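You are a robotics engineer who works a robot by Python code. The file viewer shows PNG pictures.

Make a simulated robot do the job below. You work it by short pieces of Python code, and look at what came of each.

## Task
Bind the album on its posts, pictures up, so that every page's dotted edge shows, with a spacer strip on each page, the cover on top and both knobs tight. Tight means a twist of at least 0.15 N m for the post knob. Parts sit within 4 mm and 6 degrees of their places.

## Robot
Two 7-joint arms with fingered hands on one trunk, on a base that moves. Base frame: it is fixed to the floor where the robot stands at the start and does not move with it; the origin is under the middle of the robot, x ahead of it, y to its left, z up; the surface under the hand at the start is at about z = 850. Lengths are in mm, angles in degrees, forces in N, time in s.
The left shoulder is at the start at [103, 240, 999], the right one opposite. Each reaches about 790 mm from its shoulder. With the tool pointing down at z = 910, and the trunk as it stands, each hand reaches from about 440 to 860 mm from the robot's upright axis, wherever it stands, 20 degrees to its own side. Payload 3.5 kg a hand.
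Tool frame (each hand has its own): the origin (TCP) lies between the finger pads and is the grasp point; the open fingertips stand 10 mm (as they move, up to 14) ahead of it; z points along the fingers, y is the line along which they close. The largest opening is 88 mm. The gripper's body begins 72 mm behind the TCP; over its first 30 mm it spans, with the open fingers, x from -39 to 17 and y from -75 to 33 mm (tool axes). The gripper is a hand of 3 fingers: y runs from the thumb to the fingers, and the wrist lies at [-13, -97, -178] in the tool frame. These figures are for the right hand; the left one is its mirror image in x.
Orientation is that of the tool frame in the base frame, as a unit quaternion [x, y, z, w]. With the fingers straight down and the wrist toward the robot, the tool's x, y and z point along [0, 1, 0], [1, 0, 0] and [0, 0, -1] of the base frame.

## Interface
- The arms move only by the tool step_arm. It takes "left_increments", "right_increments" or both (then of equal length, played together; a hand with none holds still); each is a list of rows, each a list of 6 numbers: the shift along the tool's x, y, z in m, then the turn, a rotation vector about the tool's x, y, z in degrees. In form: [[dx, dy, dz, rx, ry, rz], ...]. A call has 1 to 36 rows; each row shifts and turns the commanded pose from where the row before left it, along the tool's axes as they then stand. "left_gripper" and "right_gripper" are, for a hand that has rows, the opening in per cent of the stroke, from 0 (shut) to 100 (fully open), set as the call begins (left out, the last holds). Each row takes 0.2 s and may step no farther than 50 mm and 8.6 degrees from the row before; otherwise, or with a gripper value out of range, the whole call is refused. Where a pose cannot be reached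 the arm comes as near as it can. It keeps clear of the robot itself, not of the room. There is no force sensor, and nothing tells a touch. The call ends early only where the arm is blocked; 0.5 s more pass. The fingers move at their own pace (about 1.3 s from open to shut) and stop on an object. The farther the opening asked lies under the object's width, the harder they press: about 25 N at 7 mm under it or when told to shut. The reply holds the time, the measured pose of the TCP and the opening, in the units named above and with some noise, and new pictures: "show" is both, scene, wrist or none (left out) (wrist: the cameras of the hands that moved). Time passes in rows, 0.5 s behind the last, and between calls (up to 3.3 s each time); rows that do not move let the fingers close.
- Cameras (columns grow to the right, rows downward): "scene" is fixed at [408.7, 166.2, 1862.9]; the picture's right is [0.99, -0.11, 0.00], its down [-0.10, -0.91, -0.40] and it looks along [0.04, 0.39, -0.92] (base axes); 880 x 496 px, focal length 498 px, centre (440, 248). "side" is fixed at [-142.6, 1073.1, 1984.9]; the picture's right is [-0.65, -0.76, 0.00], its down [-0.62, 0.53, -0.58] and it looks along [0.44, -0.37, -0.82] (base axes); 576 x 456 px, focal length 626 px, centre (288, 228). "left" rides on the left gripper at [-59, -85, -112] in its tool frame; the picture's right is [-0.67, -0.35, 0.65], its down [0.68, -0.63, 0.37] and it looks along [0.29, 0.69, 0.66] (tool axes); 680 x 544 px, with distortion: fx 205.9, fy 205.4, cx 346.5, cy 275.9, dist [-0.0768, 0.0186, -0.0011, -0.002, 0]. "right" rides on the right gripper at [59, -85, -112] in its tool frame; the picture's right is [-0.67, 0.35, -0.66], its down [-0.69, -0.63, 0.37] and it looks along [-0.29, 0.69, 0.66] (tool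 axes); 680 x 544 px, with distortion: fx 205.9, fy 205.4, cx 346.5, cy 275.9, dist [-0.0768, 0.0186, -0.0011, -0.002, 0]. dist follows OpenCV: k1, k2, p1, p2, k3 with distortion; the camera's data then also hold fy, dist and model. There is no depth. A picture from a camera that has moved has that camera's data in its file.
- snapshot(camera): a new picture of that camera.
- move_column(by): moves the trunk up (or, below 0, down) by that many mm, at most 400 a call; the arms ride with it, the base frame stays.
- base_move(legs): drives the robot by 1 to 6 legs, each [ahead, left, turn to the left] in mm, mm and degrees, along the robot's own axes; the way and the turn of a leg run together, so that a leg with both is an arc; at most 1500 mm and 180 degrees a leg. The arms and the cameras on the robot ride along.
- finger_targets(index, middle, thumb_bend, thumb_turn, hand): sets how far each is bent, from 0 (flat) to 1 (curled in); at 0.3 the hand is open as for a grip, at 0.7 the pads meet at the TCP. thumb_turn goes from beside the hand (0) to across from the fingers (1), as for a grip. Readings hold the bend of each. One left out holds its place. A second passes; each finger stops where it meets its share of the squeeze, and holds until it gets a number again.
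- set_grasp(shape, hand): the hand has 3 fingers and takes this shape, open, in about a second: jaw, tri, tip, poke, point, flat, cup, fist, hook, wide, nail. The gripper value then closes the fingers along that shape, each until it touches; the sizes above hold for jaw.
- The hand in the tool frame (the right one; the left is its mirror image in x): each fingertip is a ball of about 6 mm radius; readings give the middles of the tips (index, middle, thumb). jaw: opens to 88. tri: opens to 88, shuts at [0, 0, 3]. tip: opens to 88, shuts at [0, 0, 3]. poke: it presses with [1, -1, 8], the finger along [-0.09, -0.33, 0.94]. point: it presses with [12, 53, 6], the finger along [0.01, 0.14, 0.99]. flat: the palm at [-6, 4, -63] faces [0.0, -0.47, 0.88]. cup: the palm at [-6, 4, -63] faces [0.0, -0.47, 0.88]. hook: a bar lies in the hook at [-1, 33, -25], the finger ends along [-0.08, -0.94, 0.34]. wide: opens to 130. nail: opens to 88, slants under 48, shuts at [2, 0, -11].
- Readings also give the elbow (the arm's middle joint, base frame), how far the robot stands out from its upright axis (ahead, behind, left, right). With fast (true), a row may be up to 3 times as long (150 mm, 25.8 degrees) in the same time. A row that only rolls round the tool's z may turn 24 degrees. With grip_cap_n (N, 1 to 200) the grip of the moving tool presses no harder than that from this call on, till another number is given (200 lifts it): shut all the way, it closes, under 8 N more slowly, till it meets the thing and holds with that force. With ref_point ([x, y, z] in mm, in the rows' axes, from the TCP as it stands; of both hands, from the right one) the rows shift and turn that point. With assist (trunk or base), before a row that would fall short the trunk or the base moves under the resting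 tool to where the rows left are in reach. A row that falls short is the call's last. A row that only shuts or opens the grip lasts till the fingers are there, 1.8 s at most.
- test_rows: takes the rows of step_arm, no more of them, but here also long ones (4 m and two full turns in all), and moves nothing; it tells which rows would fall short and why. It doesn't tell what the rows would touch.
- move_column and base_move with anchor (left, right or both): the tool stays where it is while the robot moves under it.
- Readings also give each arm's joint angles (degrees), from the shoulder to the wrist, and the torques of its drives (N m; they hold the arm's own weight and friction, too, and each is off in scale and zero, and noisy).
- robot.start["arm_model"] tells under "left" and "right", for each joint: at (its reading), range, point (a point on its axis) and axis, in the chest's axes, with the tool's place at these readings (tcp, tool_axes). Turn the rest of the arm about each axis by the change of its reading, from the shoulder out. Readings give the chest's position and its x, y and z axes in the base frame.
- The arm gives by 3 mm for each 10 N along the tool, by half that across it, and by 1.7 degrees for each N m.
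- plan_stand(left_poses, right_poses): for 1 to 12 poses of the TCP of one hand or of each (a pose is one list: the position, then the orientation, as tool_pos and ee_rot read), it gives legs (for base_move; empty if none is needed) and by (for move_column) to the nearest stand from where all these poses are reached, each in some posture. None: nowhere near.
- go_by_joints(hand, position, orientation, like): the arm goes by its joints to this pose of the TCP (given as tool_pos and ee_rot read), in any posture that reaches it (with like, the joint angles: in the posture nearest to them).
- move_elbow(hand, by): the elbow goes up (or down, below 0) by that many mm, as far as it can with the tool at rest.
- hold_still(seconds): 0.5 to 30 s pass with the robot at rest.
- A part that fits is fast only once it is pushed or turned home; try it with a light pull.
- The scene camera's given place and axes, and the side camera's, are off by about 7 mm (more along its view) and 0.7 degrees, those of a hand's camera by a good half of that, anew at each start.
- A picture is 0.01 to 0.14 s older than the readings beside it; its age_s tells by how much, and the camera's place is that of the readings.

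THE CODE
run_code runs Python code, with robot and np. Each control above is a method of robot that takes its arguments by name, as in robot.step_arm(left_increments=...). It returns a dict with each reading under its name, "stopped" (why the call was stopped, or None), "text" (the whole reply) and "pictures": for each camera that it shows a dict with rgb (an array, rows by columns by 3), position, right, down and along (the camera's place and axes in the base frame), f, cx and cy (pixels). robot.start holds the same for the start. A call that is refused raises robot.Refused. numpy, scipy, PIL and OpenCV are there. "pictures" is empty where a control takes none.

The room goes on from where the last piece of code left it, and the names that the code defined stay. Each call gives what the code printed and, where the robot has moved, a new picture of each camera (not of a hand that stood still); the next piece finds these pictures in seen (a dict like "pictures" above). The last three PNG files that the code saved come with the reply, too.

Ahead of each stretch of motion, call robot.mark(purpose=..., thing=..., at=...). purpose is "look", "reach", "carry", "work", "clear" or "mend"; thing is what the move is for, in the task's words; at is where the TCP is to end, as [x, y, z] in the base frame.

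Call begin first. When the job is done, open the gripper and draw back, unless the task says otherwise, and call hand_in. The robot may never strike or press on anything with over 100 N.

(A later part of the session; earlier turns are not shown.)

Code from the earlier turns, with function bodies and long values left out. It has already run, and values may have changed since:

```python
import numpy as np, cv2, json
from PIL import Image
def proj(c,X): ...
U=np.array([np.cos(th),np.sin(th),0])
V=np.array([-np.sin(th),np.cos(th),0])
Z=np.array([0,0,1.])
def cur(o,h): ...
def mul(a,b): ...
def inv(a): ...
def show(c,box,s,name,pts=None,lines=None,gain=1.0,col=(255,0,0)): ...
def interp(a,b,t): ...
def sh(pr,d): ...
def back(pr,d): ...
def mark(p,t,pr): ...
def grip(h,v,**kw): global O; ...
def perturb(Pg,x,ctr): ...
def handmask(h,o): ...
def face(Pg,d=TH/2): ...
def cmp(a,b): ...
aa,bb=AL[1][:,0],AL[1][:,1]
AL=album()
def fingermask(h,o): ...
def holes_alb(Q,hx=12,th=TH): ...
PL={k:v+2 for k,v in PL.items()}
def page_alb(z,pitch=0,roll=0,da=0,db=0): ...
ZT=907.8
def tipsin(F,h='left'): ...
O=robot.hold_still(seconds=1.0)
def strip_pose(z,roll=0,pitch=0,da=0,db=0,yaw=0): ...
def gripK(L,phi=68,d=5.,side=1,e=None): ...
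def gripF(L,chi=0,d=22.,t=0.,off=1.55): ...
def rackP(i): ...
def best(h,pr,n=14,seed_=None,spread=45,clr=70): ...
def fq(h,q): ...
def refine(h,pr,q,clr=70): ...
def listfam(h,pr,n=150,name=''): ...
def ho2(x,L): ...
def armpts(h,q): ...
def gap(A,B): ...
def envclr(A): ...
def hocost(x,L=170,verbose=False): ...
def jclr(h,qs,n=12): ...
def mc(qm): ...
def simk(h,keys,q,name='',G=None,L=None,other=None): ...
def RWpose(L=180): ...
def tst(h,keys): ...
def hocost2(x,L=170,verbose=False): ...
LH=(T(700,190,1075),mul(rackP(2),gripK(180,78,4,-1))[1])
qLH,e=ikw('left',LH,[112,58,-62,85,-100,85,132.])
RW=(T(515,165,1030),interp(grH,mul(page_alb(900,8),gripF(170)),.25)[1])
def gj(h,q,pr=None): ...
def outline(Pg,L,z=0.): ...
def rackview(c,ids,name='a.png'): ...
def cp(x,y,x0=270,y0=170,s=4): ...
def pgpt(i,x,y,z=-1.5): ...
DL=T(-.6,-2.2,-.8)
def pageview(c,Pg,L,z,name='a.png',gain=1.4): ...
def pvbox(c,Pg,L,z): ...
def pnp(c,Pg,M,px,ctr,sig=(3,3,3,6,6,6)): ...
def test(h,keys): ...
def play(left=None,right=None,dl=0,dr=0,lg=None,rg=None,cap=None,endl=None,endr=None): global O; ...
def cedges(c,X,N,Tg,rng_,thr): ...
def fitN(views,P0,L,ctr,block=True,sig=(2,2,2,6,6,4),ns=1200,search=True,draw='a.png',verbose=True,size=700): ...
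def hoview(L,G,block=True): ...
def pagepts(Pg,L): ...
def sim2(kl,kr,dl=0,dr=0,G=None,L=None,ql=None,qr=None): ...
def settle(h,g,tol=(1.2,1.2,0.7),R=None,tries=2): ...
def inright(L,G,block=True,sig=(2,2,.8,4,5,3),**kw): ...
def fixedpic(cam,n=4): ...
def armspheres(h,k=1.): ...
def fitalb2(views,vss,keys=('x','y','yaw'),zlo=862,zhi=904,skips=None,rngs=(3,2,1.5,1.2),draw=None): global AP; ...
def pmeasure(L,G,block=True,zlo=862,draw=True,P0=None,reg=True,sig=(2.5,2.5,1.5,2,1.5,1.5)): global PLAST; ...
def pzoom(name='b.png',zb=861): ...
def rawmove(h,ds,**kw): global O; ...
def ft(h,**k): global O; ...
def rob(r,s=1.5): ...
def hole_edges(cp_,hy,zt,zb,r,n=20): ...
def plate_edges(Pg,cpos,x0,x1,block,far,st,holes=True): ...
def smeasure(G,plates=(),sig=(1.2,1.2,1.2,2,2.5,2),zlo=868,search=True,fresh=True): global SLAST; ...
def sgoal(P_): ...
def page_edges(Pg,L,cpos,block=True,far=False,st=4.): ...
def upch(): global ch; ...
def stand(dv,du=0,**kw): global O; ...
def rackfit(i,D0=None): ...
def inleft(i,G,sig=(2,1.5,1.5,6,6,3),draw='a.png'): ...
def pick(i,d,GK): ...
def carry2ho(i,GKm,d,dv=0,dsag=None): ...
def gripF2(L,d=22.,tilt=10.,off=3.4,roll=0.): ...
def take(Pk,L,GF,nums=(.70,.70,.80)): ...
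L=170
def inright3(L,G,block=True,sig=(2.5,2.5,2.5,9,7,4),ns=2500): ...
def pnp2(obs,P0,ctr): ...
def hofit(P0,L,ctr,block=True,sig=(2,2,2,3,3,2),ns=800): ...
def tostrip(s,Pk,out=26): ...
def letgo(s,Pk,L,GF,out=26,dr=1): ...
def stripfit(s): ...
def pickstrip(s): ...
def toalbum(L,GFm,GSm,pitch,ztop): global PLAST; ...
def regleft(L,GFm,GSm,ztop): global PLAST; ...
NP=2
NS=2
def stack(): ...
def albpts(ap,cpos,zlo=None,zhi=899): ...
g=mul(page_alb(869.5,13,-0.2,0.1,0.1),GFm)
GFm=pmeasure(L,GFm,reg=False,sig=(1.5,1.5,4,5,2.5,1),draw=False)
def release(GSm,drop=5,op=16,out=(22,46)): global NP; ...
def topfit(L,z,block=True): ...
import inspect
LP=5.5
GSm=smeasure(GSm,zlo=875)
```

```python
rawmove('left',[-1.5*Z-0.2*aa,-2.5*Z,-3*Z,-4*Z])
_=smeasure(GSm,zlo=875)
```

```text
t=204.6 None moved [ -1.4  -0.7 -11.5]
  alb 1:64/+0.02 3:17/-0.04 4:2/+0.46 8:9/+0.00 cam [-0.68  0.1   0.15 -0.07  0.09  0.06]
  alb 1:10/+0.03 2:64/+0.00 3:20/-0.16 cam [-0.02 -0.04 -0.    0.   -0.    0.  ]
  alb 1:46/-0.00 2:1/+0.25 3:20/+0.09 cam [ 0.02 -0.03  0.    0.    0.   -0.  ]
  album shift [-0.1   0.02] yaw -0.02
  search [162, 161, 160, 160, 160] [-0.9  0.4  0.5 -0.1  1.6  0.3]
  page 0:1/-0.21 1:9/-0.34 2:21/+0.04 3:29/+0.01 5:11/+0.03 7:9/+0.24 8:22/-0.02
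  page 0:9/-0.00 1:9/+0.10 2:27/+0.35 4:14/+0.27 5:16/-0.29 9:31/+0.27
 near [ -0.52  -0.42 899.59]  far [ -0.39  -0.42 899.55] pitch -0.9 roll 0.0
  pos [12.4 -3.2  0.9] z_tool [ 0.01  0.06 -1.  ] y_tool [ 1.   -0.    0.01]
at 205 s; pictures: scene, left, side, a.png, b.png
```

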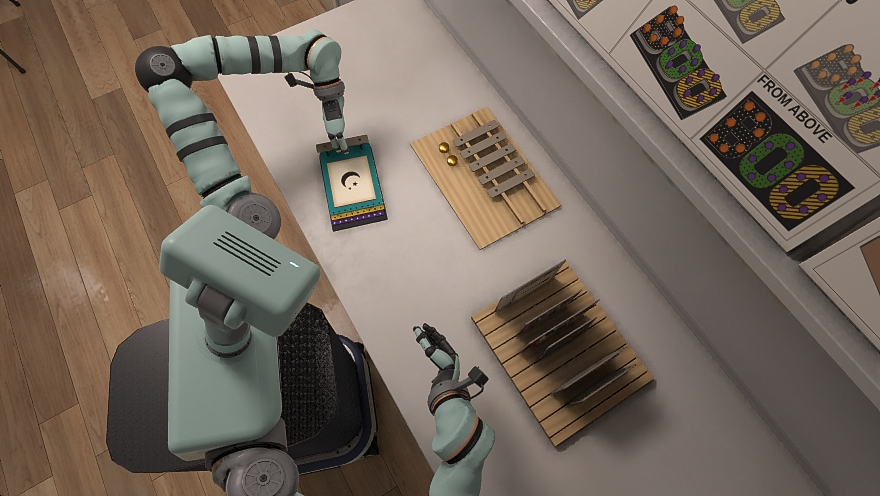

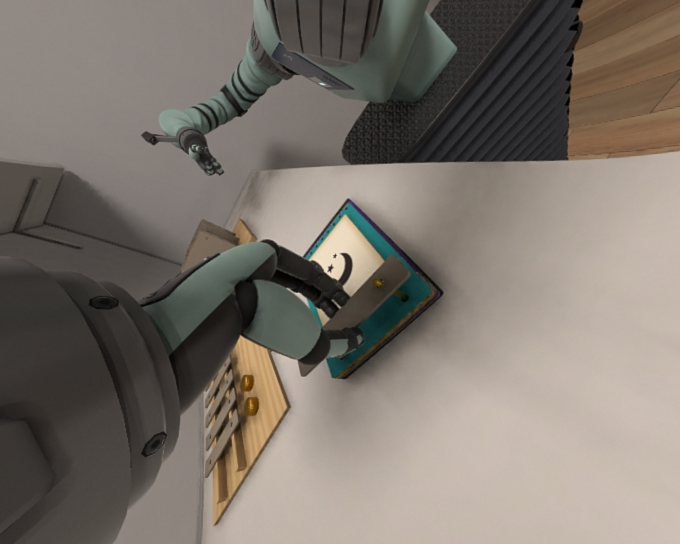

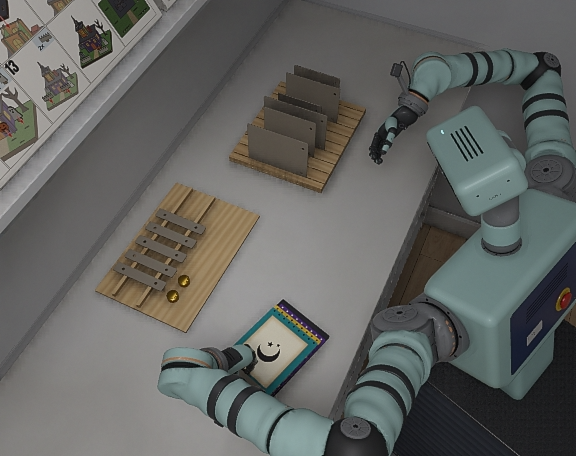

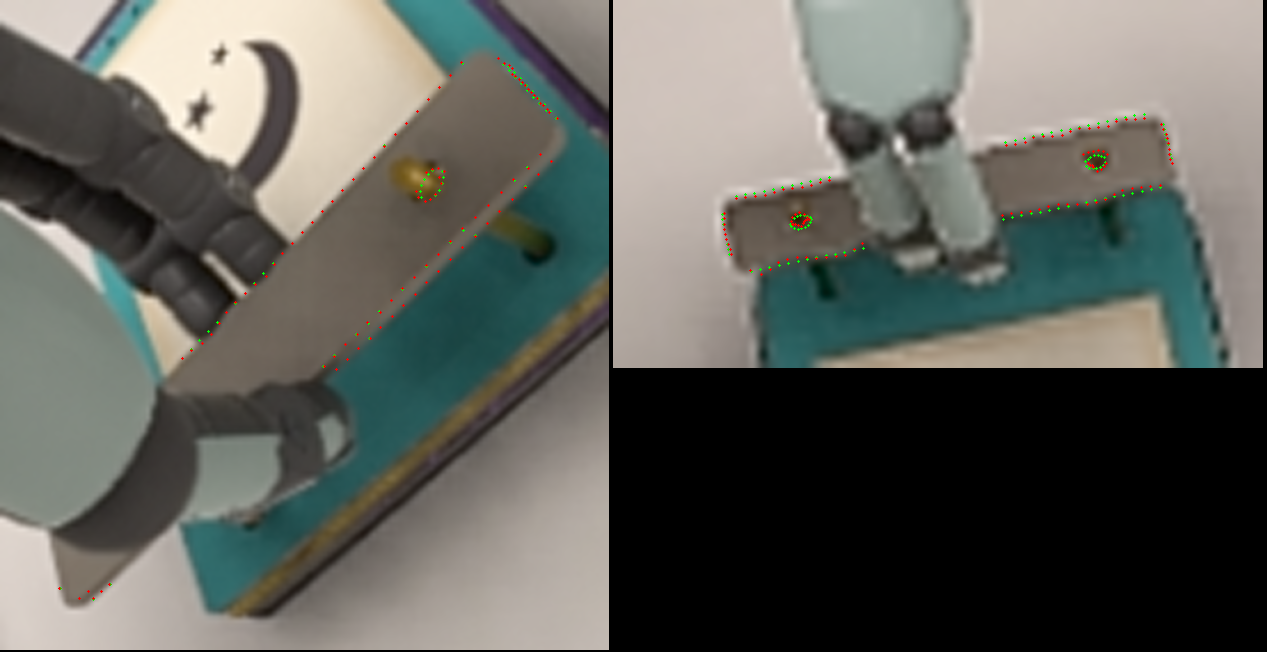

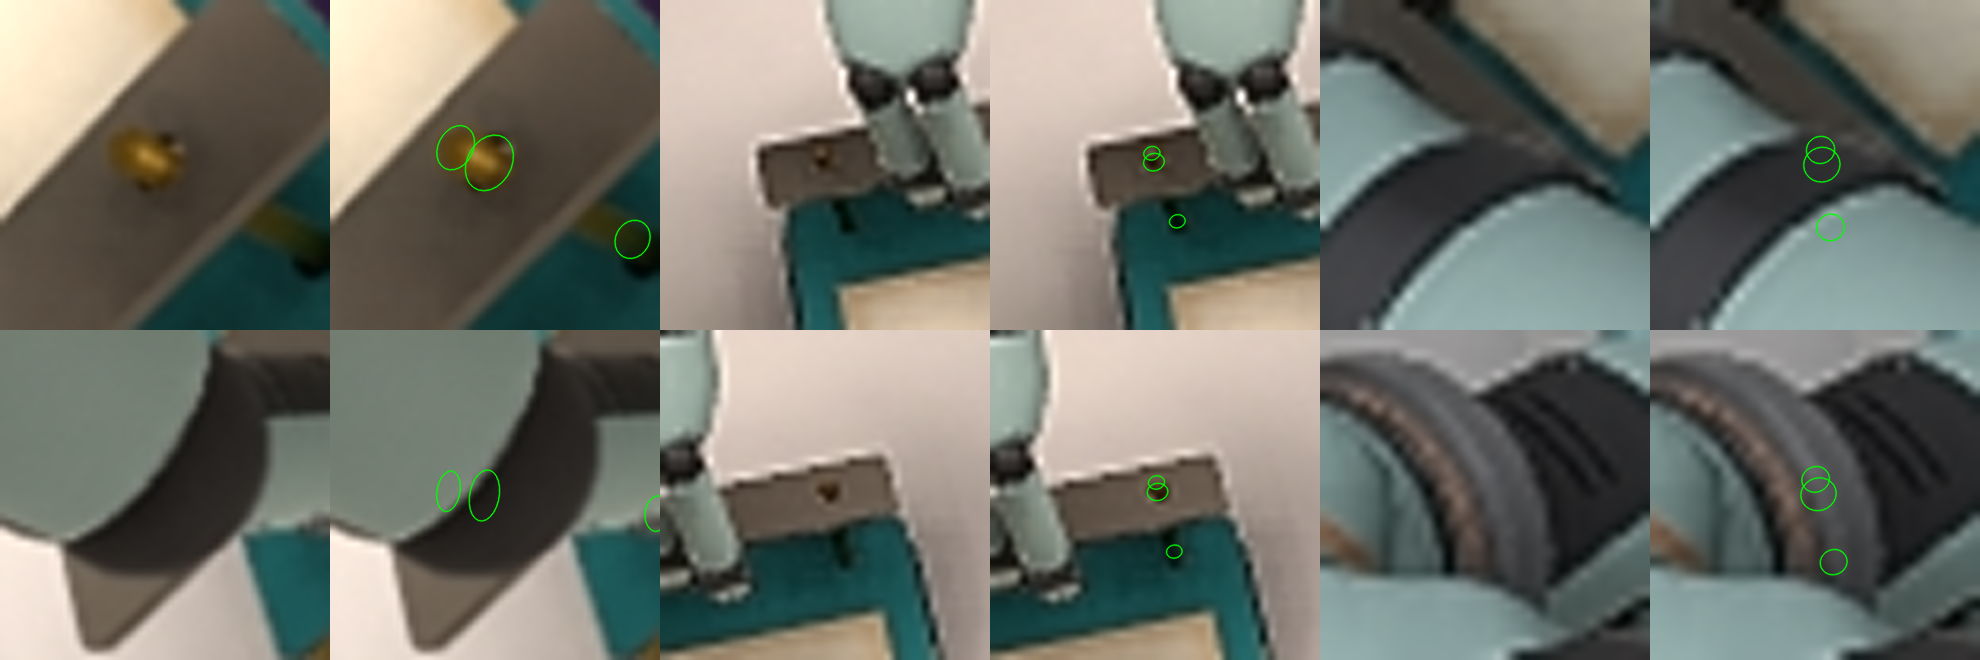

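```python
rawmove('left',[-5*Z+0.4*aa+.3*bb,-7*Z,-7*Z,-4*Z])
a=cur(O,'left'); mark('clear','spacer strip',sh(a,120*Z+35*U-45*V))
grip('left',32)
play(left=[(sh(a,52*Z),22,5),sh(a,120*Z+35*U-45*V)]); NS+=1
def albzoom(name='c.png',k=5):
    ims=[]
    for cam in('scene','side'):
        c=fixedpic(cam); ctr=proj(c,np.array([AL[0]+70*aa+870*Z]))[0]; x0,y0=np.round(ctr).astype(int)-70
        ims.append(show(c,(x0,y0,x0+140,y0+140),k,None,gain=1.2))
    Image.fromarray(np.concatenate(ims,1)).save(name)
albzoom()
```

```text
t=205.9 None moved [  1.1   0.7 -24.5]
t=207.0 None [590.56 662.6  878.9 ] open 27.3 [[-5.1, 18.7, 3.1], [9.7, 20.0, 2.9], [-0.2, -19.9, 1.4]] [0.58, 0.58, 0.58, 1.0]
t=208.7 left rows 6/6 err [0.2 0.8 0.7] [0.1 0.  0. ] open 27.8 q [74, 132, -53, 104, -56, 106, 57]
at 209 s; pictures: scene, left, side, c.png
```

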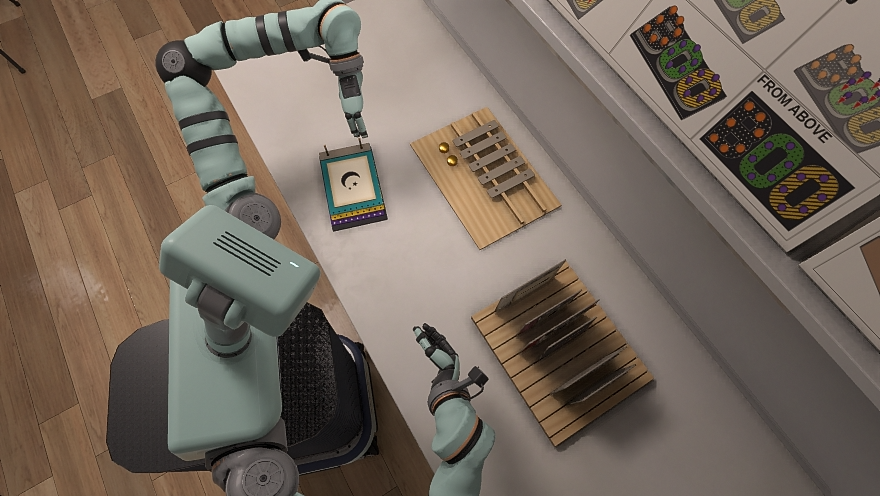

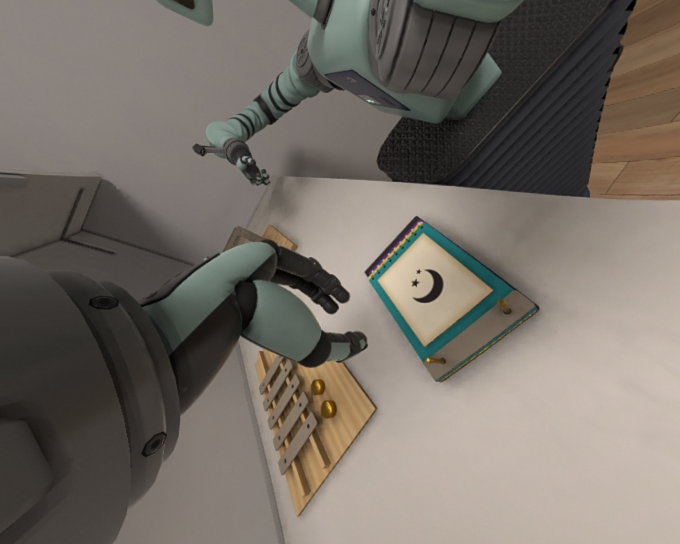

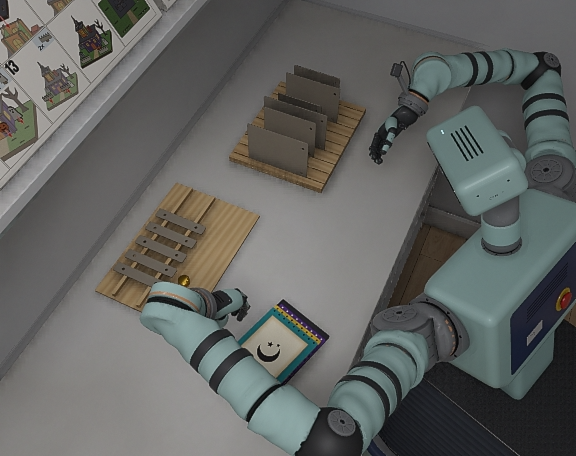

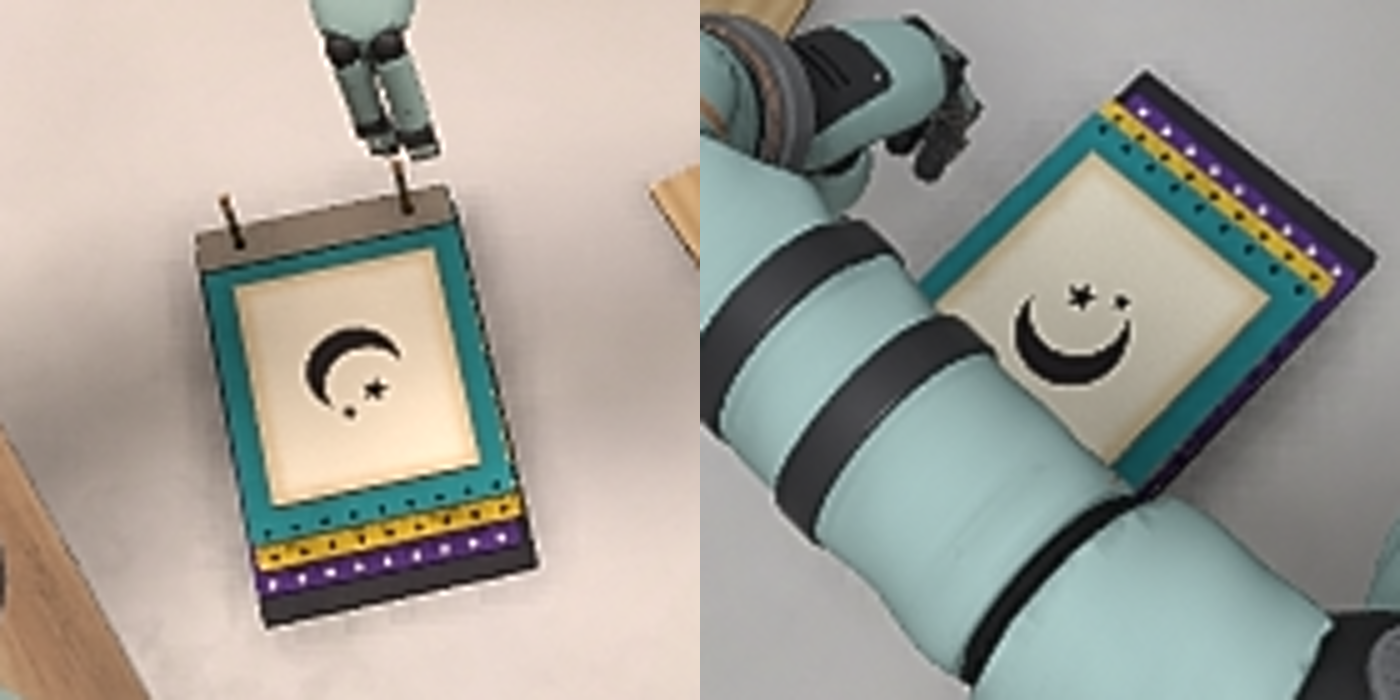

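```python
i=4; L=PL[i]; GK=gripK(L,78,3.6,-1); gK=sh(mul(rackP(i),GK),DL)
mark('reach','page',gK)
gj('left',qLH,LH)
kk=[sh(gK,62*Z-15*U+14*V),(sh(gK,24*Z-2*U),25,7)]
if test('left',kk+[gK]):
    play(left=kk,lg=19,cap=200)
    d=rackfit(i)
```

```text
t=211.6 None left [121.9, 55.6, -60.2, 85.8, -103.9, 90.4, 142.6] [ 700.4  189.9 1076.1] elb [ 616.  539. 1127.]
left every row is in reach
t=214.0 left rows 7/7 err [-1.  -0.4 -1.2] [-0.2 -0.   0. ] open 16.4 q [120, 28, -65, 50, -106, 80, 133]
  search [76, 76, 76, 76, 76] [-0.1  0.6  0.7 -0.1 -0.1 -0.1]
  page 0:20/-0.16 2:26/-0.07 3:13/-0.02 4:5/+0.39 6:21/+0.14 8:27/+0.11
 top [757.4  54.8 975.4] vs map [-0.9 -1.7 -0.1] lean 1.8
at 214 s; pictures: scene, left, side, a.png
```

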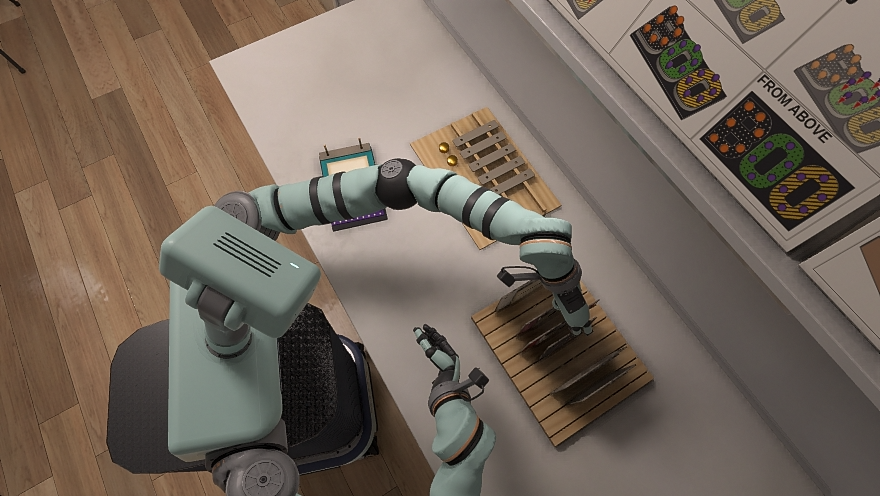

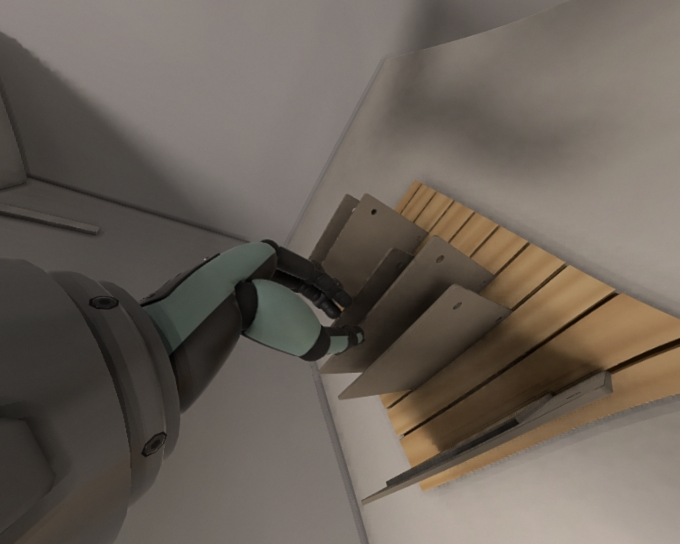

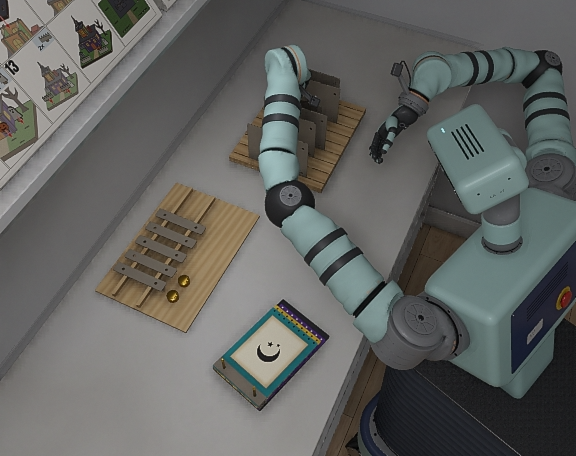

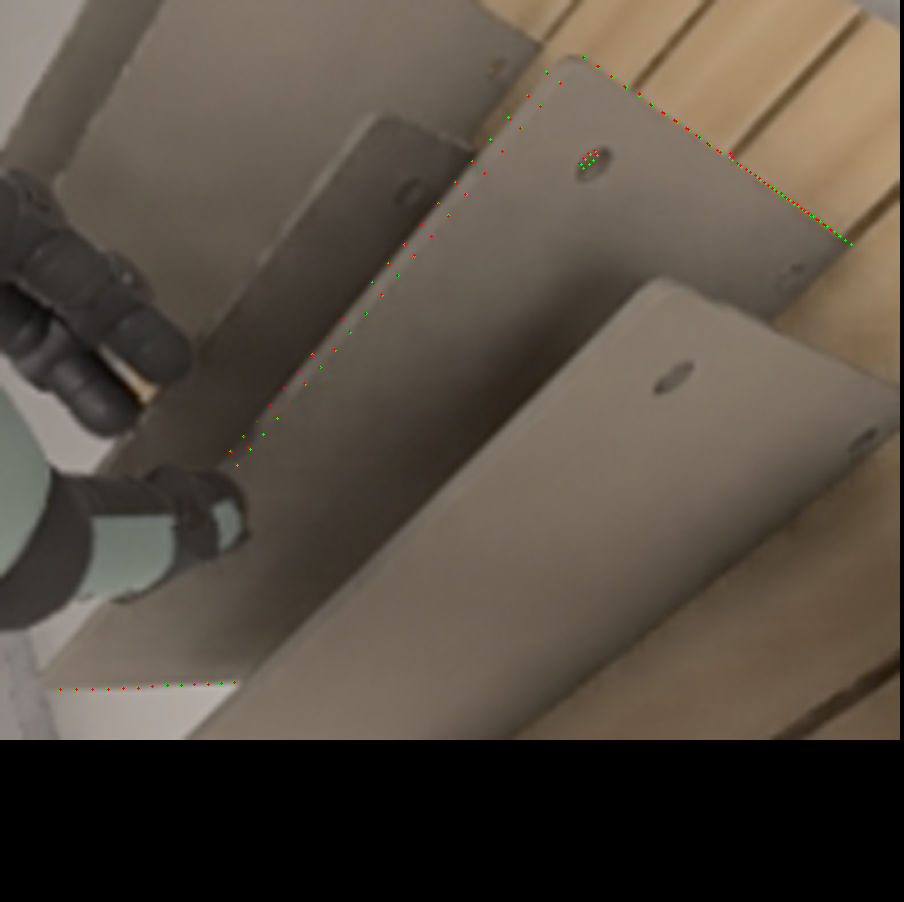

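```python
d[2]=0
GKm=pick(i,d,GK)
kl,pre,Ge=carry2ho(i,GKm,d,0); test('left',kl)
```

```text
t=215.2 left rows 4/4 err [0.5 0.7 1. ] [-0.2 -0.   0. ] open 16.4 q [118, 29, -65, 53, -107, 78, 134]
t=216.7 None [758.1   56.73 972.1 ] open 0.0 [[-5.8, 4.3, 2.6], [7.9, 4.9, 3.5], [0.2, -4.3, 1.8]] [0.71, 0.7, 0.72, 1.0]
  depth -0.2
t=217.9 left rows 4/4 err [ 1.2 -0.3 -0.5] [0. 0. 0.] open 0.0 q [120, 28, -65, 50, -106, 80, 132]
[[-5.8, 4.3, 2.6], [10.4, 4.8, 4.2], [-0.1, -5.5, 2.1]]
  search [75, 75, 75, 75, 75] [-0.6  1.2  2.4  5.7  1.2 -0.5]
  page 0:12/-0.40 1:4/-0.31 2:28/+0.01 3:15/+0.07 4:11/+0.19 5:6/-0.15 6:16/+0.21
 in left pos [86.  56.2 -2.7] z_tool [ 0.21 -0.97  0.11] y_tool [-0.03  0.11  0.99] [[672, 64, 880], [832, 69, 879], [833, 57, 999], [673, 52, 1000]]
gap [120, 120, 118, 115, 115, 114, 117, 127, 139, 150, 161, 170, 174, 179, 186, 195, 206, 219, 213, 185, 151, 119, 104]
err 0 margins 34 21 J4min 50 [86, 57, -21, 76, -49, 127, 76] m37 [105, 52, -52, 98, -68, 62, -98] m46
 lowest corner [879.0, 891.0, 915.0, 946.0, 980.0, 1004.0, 1016.0, 1018.0, 1016.0, 1016.0, 1017.0, 1019.0, 1023.0, 1028.0, 1033.0, 1040.0, 1047.0, 1055.0, 1064.0, 1068.0]
left every row is in reach
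at 218 s; pictures: scene, left, side, a.png
```

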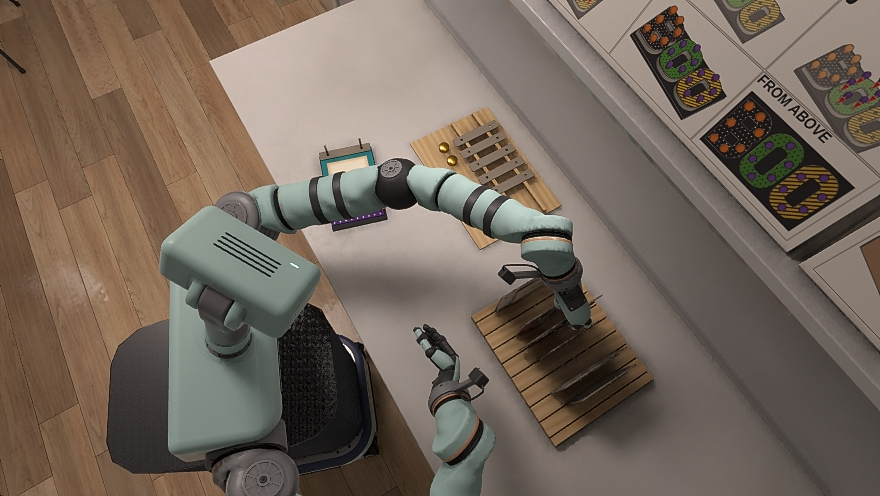

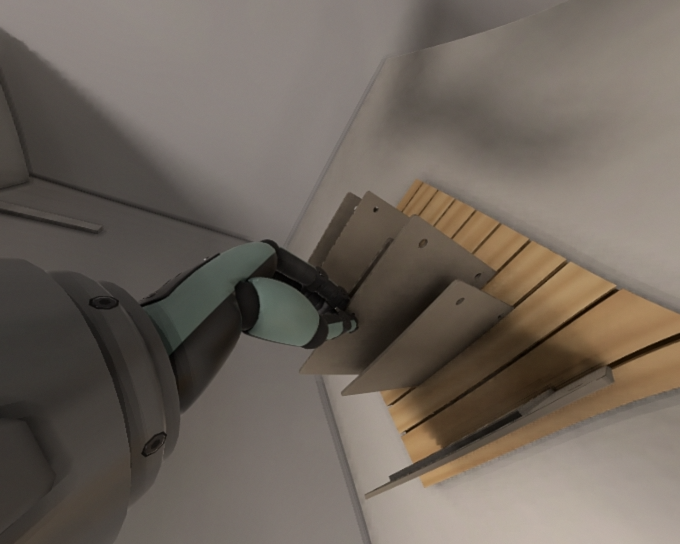

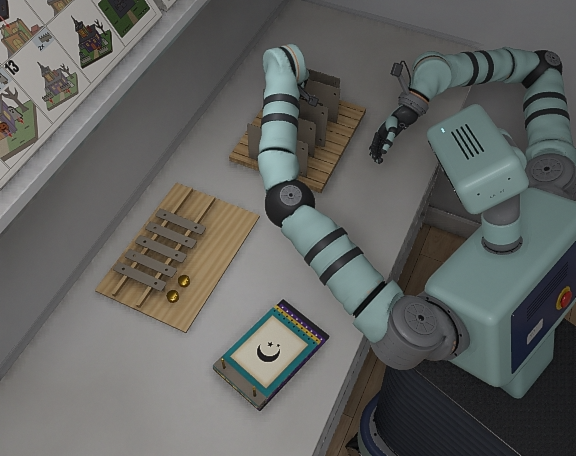

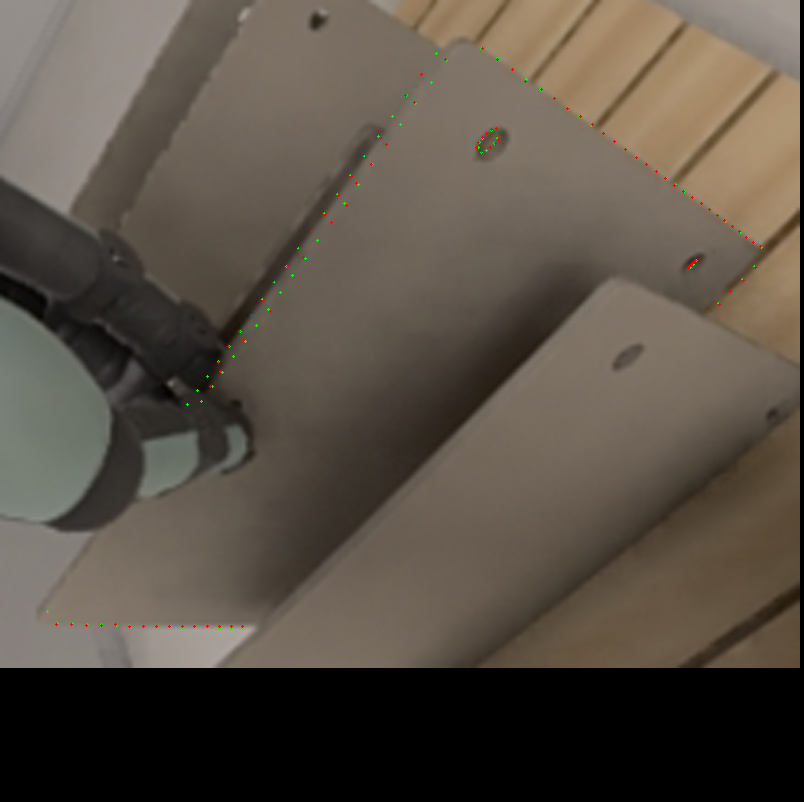

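```python
play(left=kl,right=[pre],dr=-2,rg=30)
GKm=inleft(i,Ge); Pk=mul(cur(O,'left'),inv(GKm))
GF=gripF(L); gr=mul(Pk,GF); print(cmp(cur(O,'right'),back(gr,58))); test('right',[back(gr,42),(gr,18,5)])
```

```text
t=223.5 left rows 19/22 err [-4.1 -1.3  1.6] [-0.1 -0.  -0.3] open 0.0 q [85, 57, -21, 78, -47, 124, 78]
t=223.5 right rows 5/22 err [-0.   1.4  0.8] [ 0.1  0.1 -0. ] open 26.3 q [105, 53, -51, 99, -69, 62, -97]
  search [93, 92, 91, 91, 90] [ 4.1 -0.4 -0.7 -1.9  5.3  2.9]
  page 0:24/-0.03 1:13/-0.12 2:23/-0.02 3:14/-0.02 4:11/-0.26 5:10/-0.06 6:21/-0.06
 in left pos [81.4 56.9 -2. ] z_tool [ 0.15 -0.97  0.2 ] y_tool [-0.12  0.19  0.98] [[505, 418, 1065], [561, 269, 1058], [645, 296, 1139], [589, 446, 1146]]
(array([ 1.09,  6.18, -8.17]), array([ 5.65, -2.31,  2.35]))
right every row is in reach
at 224 s; pictures: scene, right, left, side, a.png
```

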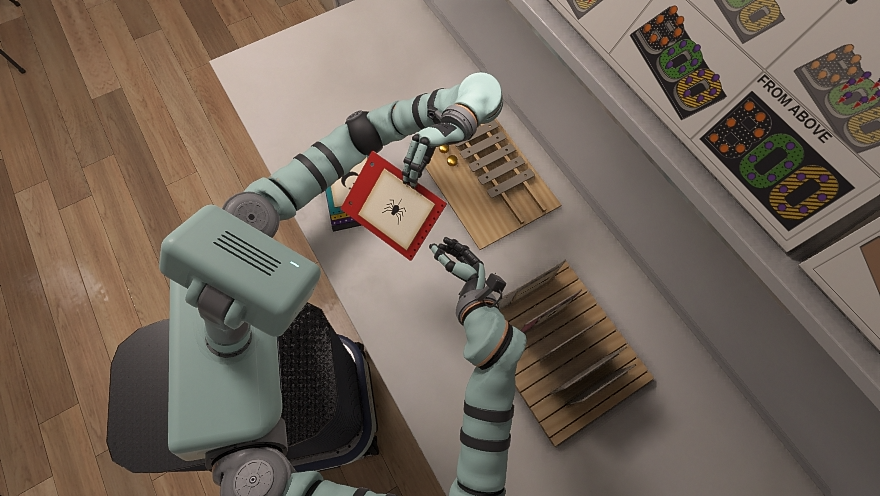

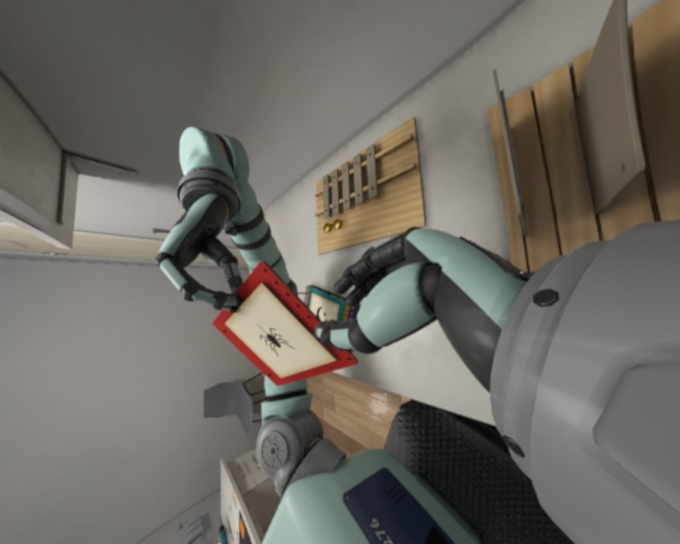

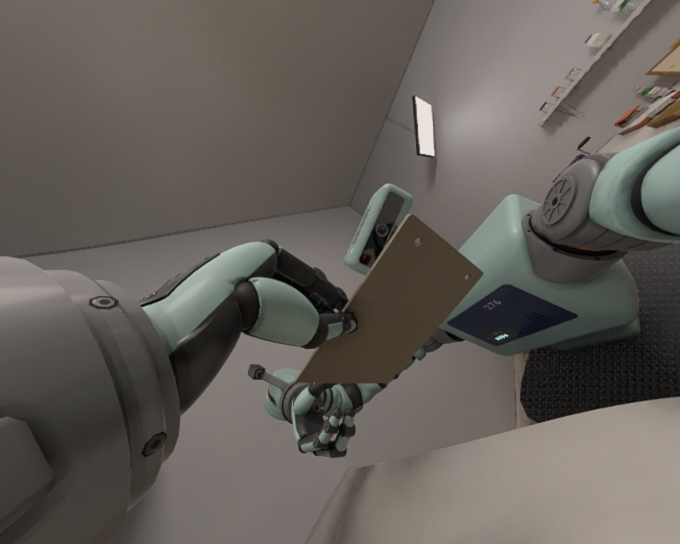

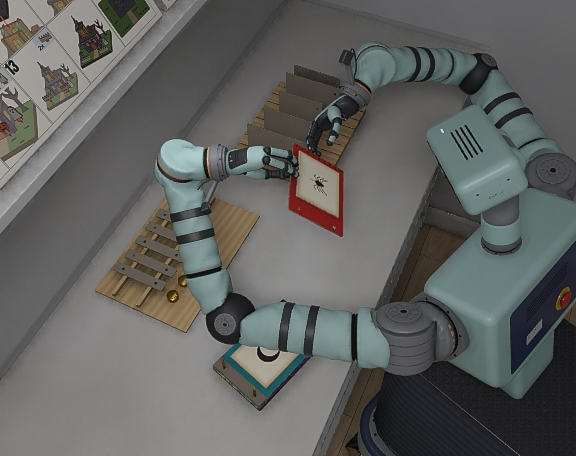

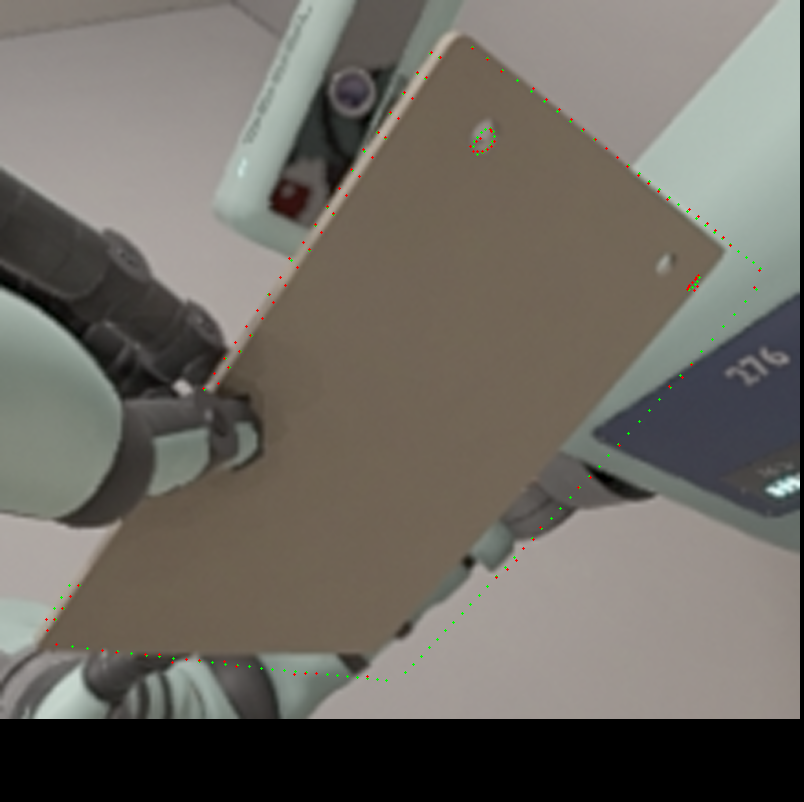

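```python
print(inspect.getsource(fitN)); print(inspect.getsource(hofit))
G0=perturb(GK,np.zeros(6),GK[0])
GKm=inleft(i,GK,sig=(2,1.5,1.5,7,6,3))
```

```text
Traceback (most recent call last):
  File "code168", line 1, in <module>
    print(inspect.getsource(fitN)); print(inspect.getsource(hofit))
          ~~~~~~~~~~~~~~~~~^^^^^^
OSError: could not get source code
at 224 s; pictures: none, as the robot has not moved
```

```python
GKm=inleft(i,GK,sig=(2,1.5,1.5,7,6,3))
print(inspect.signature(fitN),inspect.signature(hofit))
```

```text
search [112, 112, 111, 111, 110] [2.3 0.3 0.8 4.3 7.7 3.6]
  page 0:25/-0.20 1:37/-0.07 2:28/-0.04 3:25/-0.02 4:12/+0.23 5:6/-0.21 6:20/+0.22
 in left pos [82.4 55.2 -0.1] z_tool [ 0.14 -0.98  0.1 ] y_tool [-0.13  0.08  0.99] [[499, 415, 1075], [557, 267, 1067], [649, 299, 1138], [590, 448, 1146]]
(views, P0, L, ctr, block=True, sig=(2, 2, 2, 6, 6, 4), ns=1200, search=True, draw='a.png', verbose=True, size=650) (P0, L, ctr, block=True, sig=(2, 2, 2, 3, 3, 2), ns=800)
at 224 s; pictures: a.png
```

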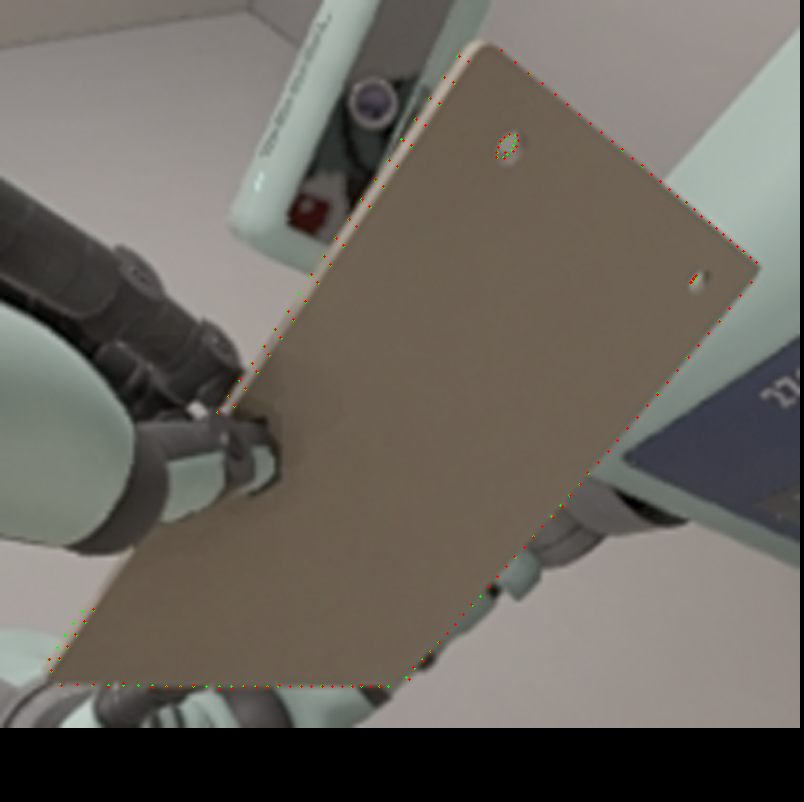

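```python
Pk=mul(cur(O,'left'),inv(GKm))
P2=hofit(Pk,L,GKm[0]); print(cmp(Pk,P2))
gr=mul(Pk,GF); print(cmp(mul(P2,GF),gr)); print(cmp(cur(O,'right'),back(gr,58))); test('right',[back(gr,42),(gr,18,5)])
```

```text
search [453, 451, 450, 450, 450] [ 0.2  1.4 -1.5  0.2 -0.5 -0.3]
  page 0:25/+0.08 1:38/+0.19 2:28/+0.28 3:25/+0.43 4:14/+0.40 5:6/+0.69 6:20/+0.54
  page 0:3/+0.54 1:26/+0.71 2:23/+0.64 3:16/-0.28 9:12/+0.62 10:4/+0.80 11:25/+0.45 12:23/+0.18 13:15/-0.26
  page 1:38/+0.29 2:28/+0.05 4:16/+0.31 5:16/+0.11 6:28/+0.33 9:28/+0.09 10:18/-0.45 11:26/+0.42 12:23/-0.15 13:23/+0.55
(array([ 0.06,  1.98, -1.89]), array([-0.26, -0.43, -0.24]))
(array([-1.42, -0.83,  0.03]), array([ 0.43, -0.24, -0.26]))
(array([ 4.43,  3.7 , -7.89]), array([ 6.31, -3.19,  8.68]))
right every row is in reach
at 224 s; pictures: scene, side, a.png
```

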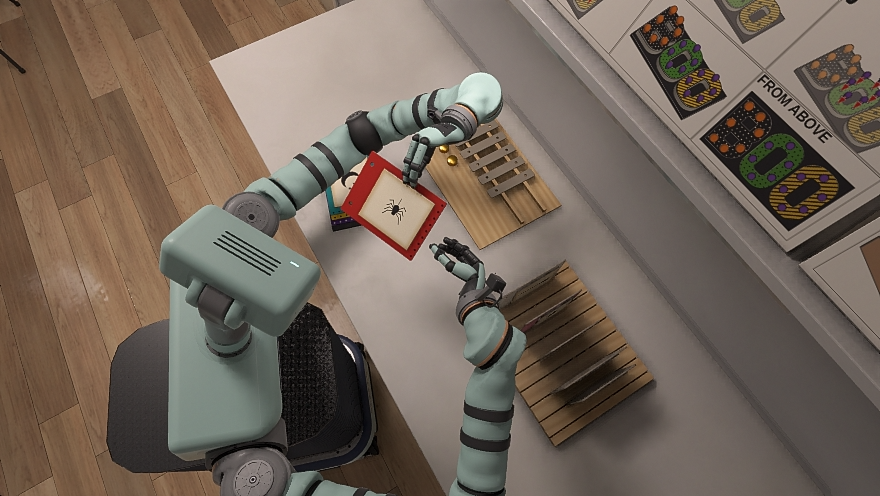

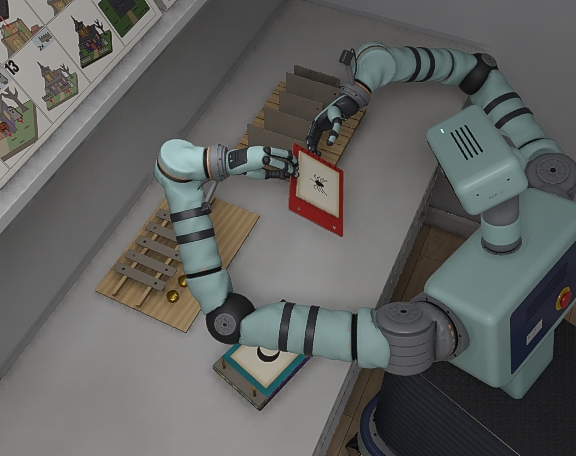

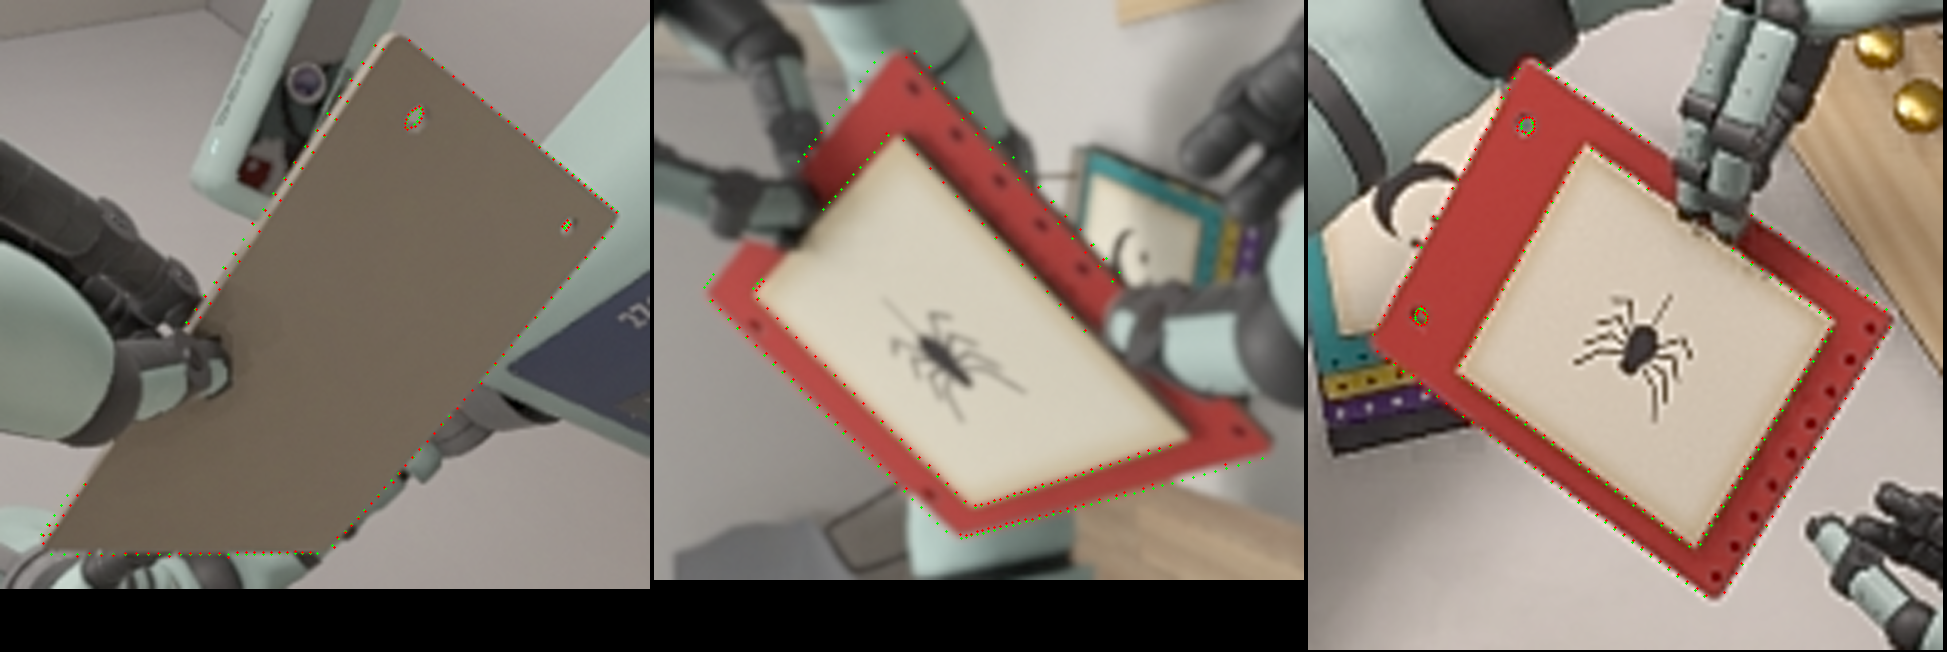

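```python
Pk=interp(Pk,P2,.5); gr=mul(Pk,GF); mark('reach','page',gr)
play(right=[back(gr,42),(gr,18,5)]); print(tipsin(Pk,'right'))
grip('right',0)
```

```text
t=225.1 right rows 6/6 err [ 0.4  0.  -0.4] [ 0.1 -0.4 -0.1] open 26.3 q [109, 44, -53, 93, -66, 68, -96]
[[135.1, 5.8, -18.1], [135.9, -9.7, -17.7], [136.1, -0.4, 20.8]]
t=226.6 None [ 595.65  302.73 1104.8 ] open 1.9 [[4.9, 4.6, 3.2], [-9.0, 5.3, 3.0], [-0.1, -10.0, 1.8]] [0.7, 0.7, 0.67, 1.0]
at 227 s; pictures: scene, right, side
```

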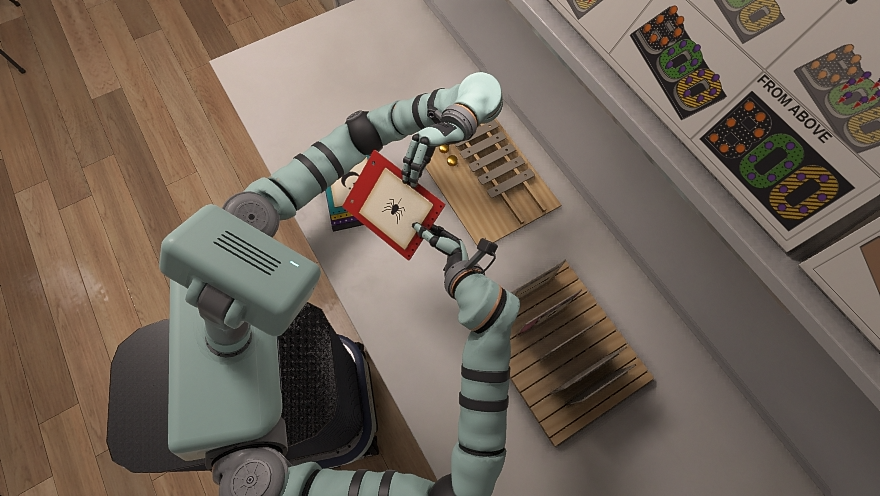

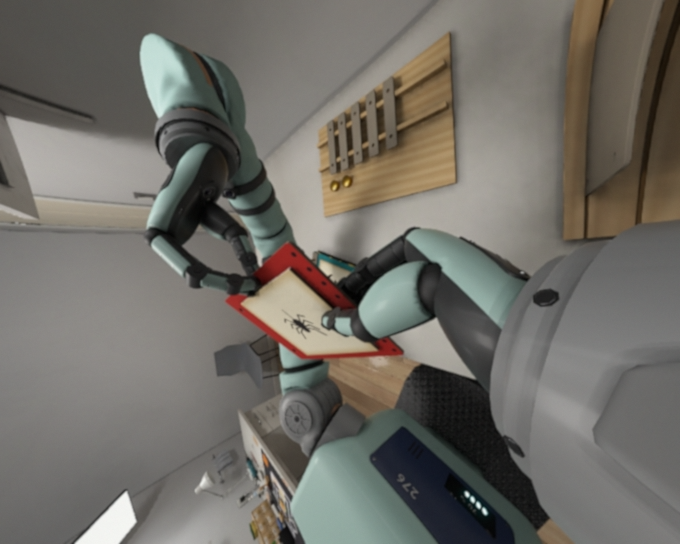

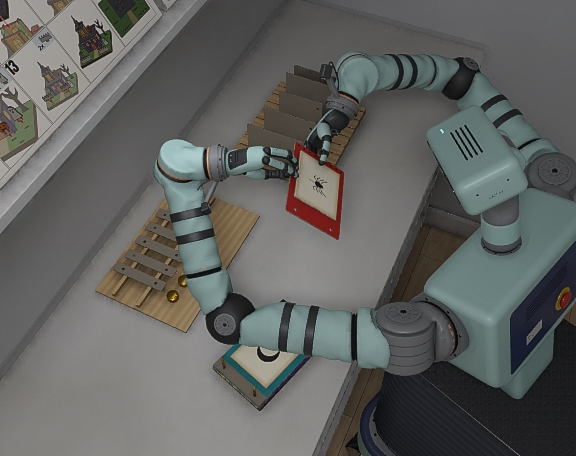

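```python
s=6
letgo(s,Pk,L,GF)
GFm=inright3(L,GF,sig=(2,2,1.5,6,5,3))
```

```text
gap [-7, -8, 13, 30, 46, 66, 86, 107, 127, 141, 141, 142, 142, 142, 143, 142, 141, 141]
err 0 margins 32 23 J4min 53 [93, 62, -50, 53, -100, 99, 89] m51 [102, 70, -53, 121, -68, 58, -63] m23
left every row is in reach
t=228.1 None [ 618.73  369.98 1139.5 ] open 28.3 [[-4.5, 20.4, 3.1], [9.0, 20.3, 2.7], [0.6, -21.0, 2.2]] [0.58, 0.58, 0.58, 1.0]
t=232.0 left rows 17/17 err [ 1.2  0.2 -0.1] [-0.1  0.1 -0. ] open 28.4 q [93, 63, -51, 55, -98, 98, 91]
t=232.0 right rows 7/17 err [-0.4  0.8 -0.1] [-0.2  0.3  0.1] open 0.2 q [103, 72, -54, 123, -67, 57, -63]
[[4.5, 3.8, 2.2], [-9.9, 4.1, 3.2], [1.4, -8.1, 2.3]]
  search [538, 538, 538, 538, 537] [-2.9 -2.1  0.6 -5.7 -2.6 -0.7]
  page 0:4/-0.16 1:38/-0.51 2:22/-0.11 3:14/-0.47 9:6/-0.01 10:9/-0.58 11:1/-0.88 12:12/-0.46 13:4/-0.68
  page 1:38/+0.67 2:28/+0.09 4:16/+0.16 5:16/+0.05 6:38/-0.26 9:19/-0.02 10:26/-0.45 11:26/+0.62 12:23/-0.14 13:15/+0.33
  page 0:38/+0.49 1:38/-0.05 3:20/+0.29 4:12/+0.01 5:16/+0.02 8:28/+0.31 10:26/+0.40 11:26/-0.15 12:23/-0.42 13:15/+0.72
 in right pos [140.8   0.9   1.2] z_tool [-1.   -0.01  0.04] y_tool [-0.04  0.12 -0.99] [[138.4, 5.8, -2.0], [137.4, -8.4, -4.0], [138.8, 1.3, 9.5]]
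at 232 s; pictures: scene, right, left, side, a.png
```

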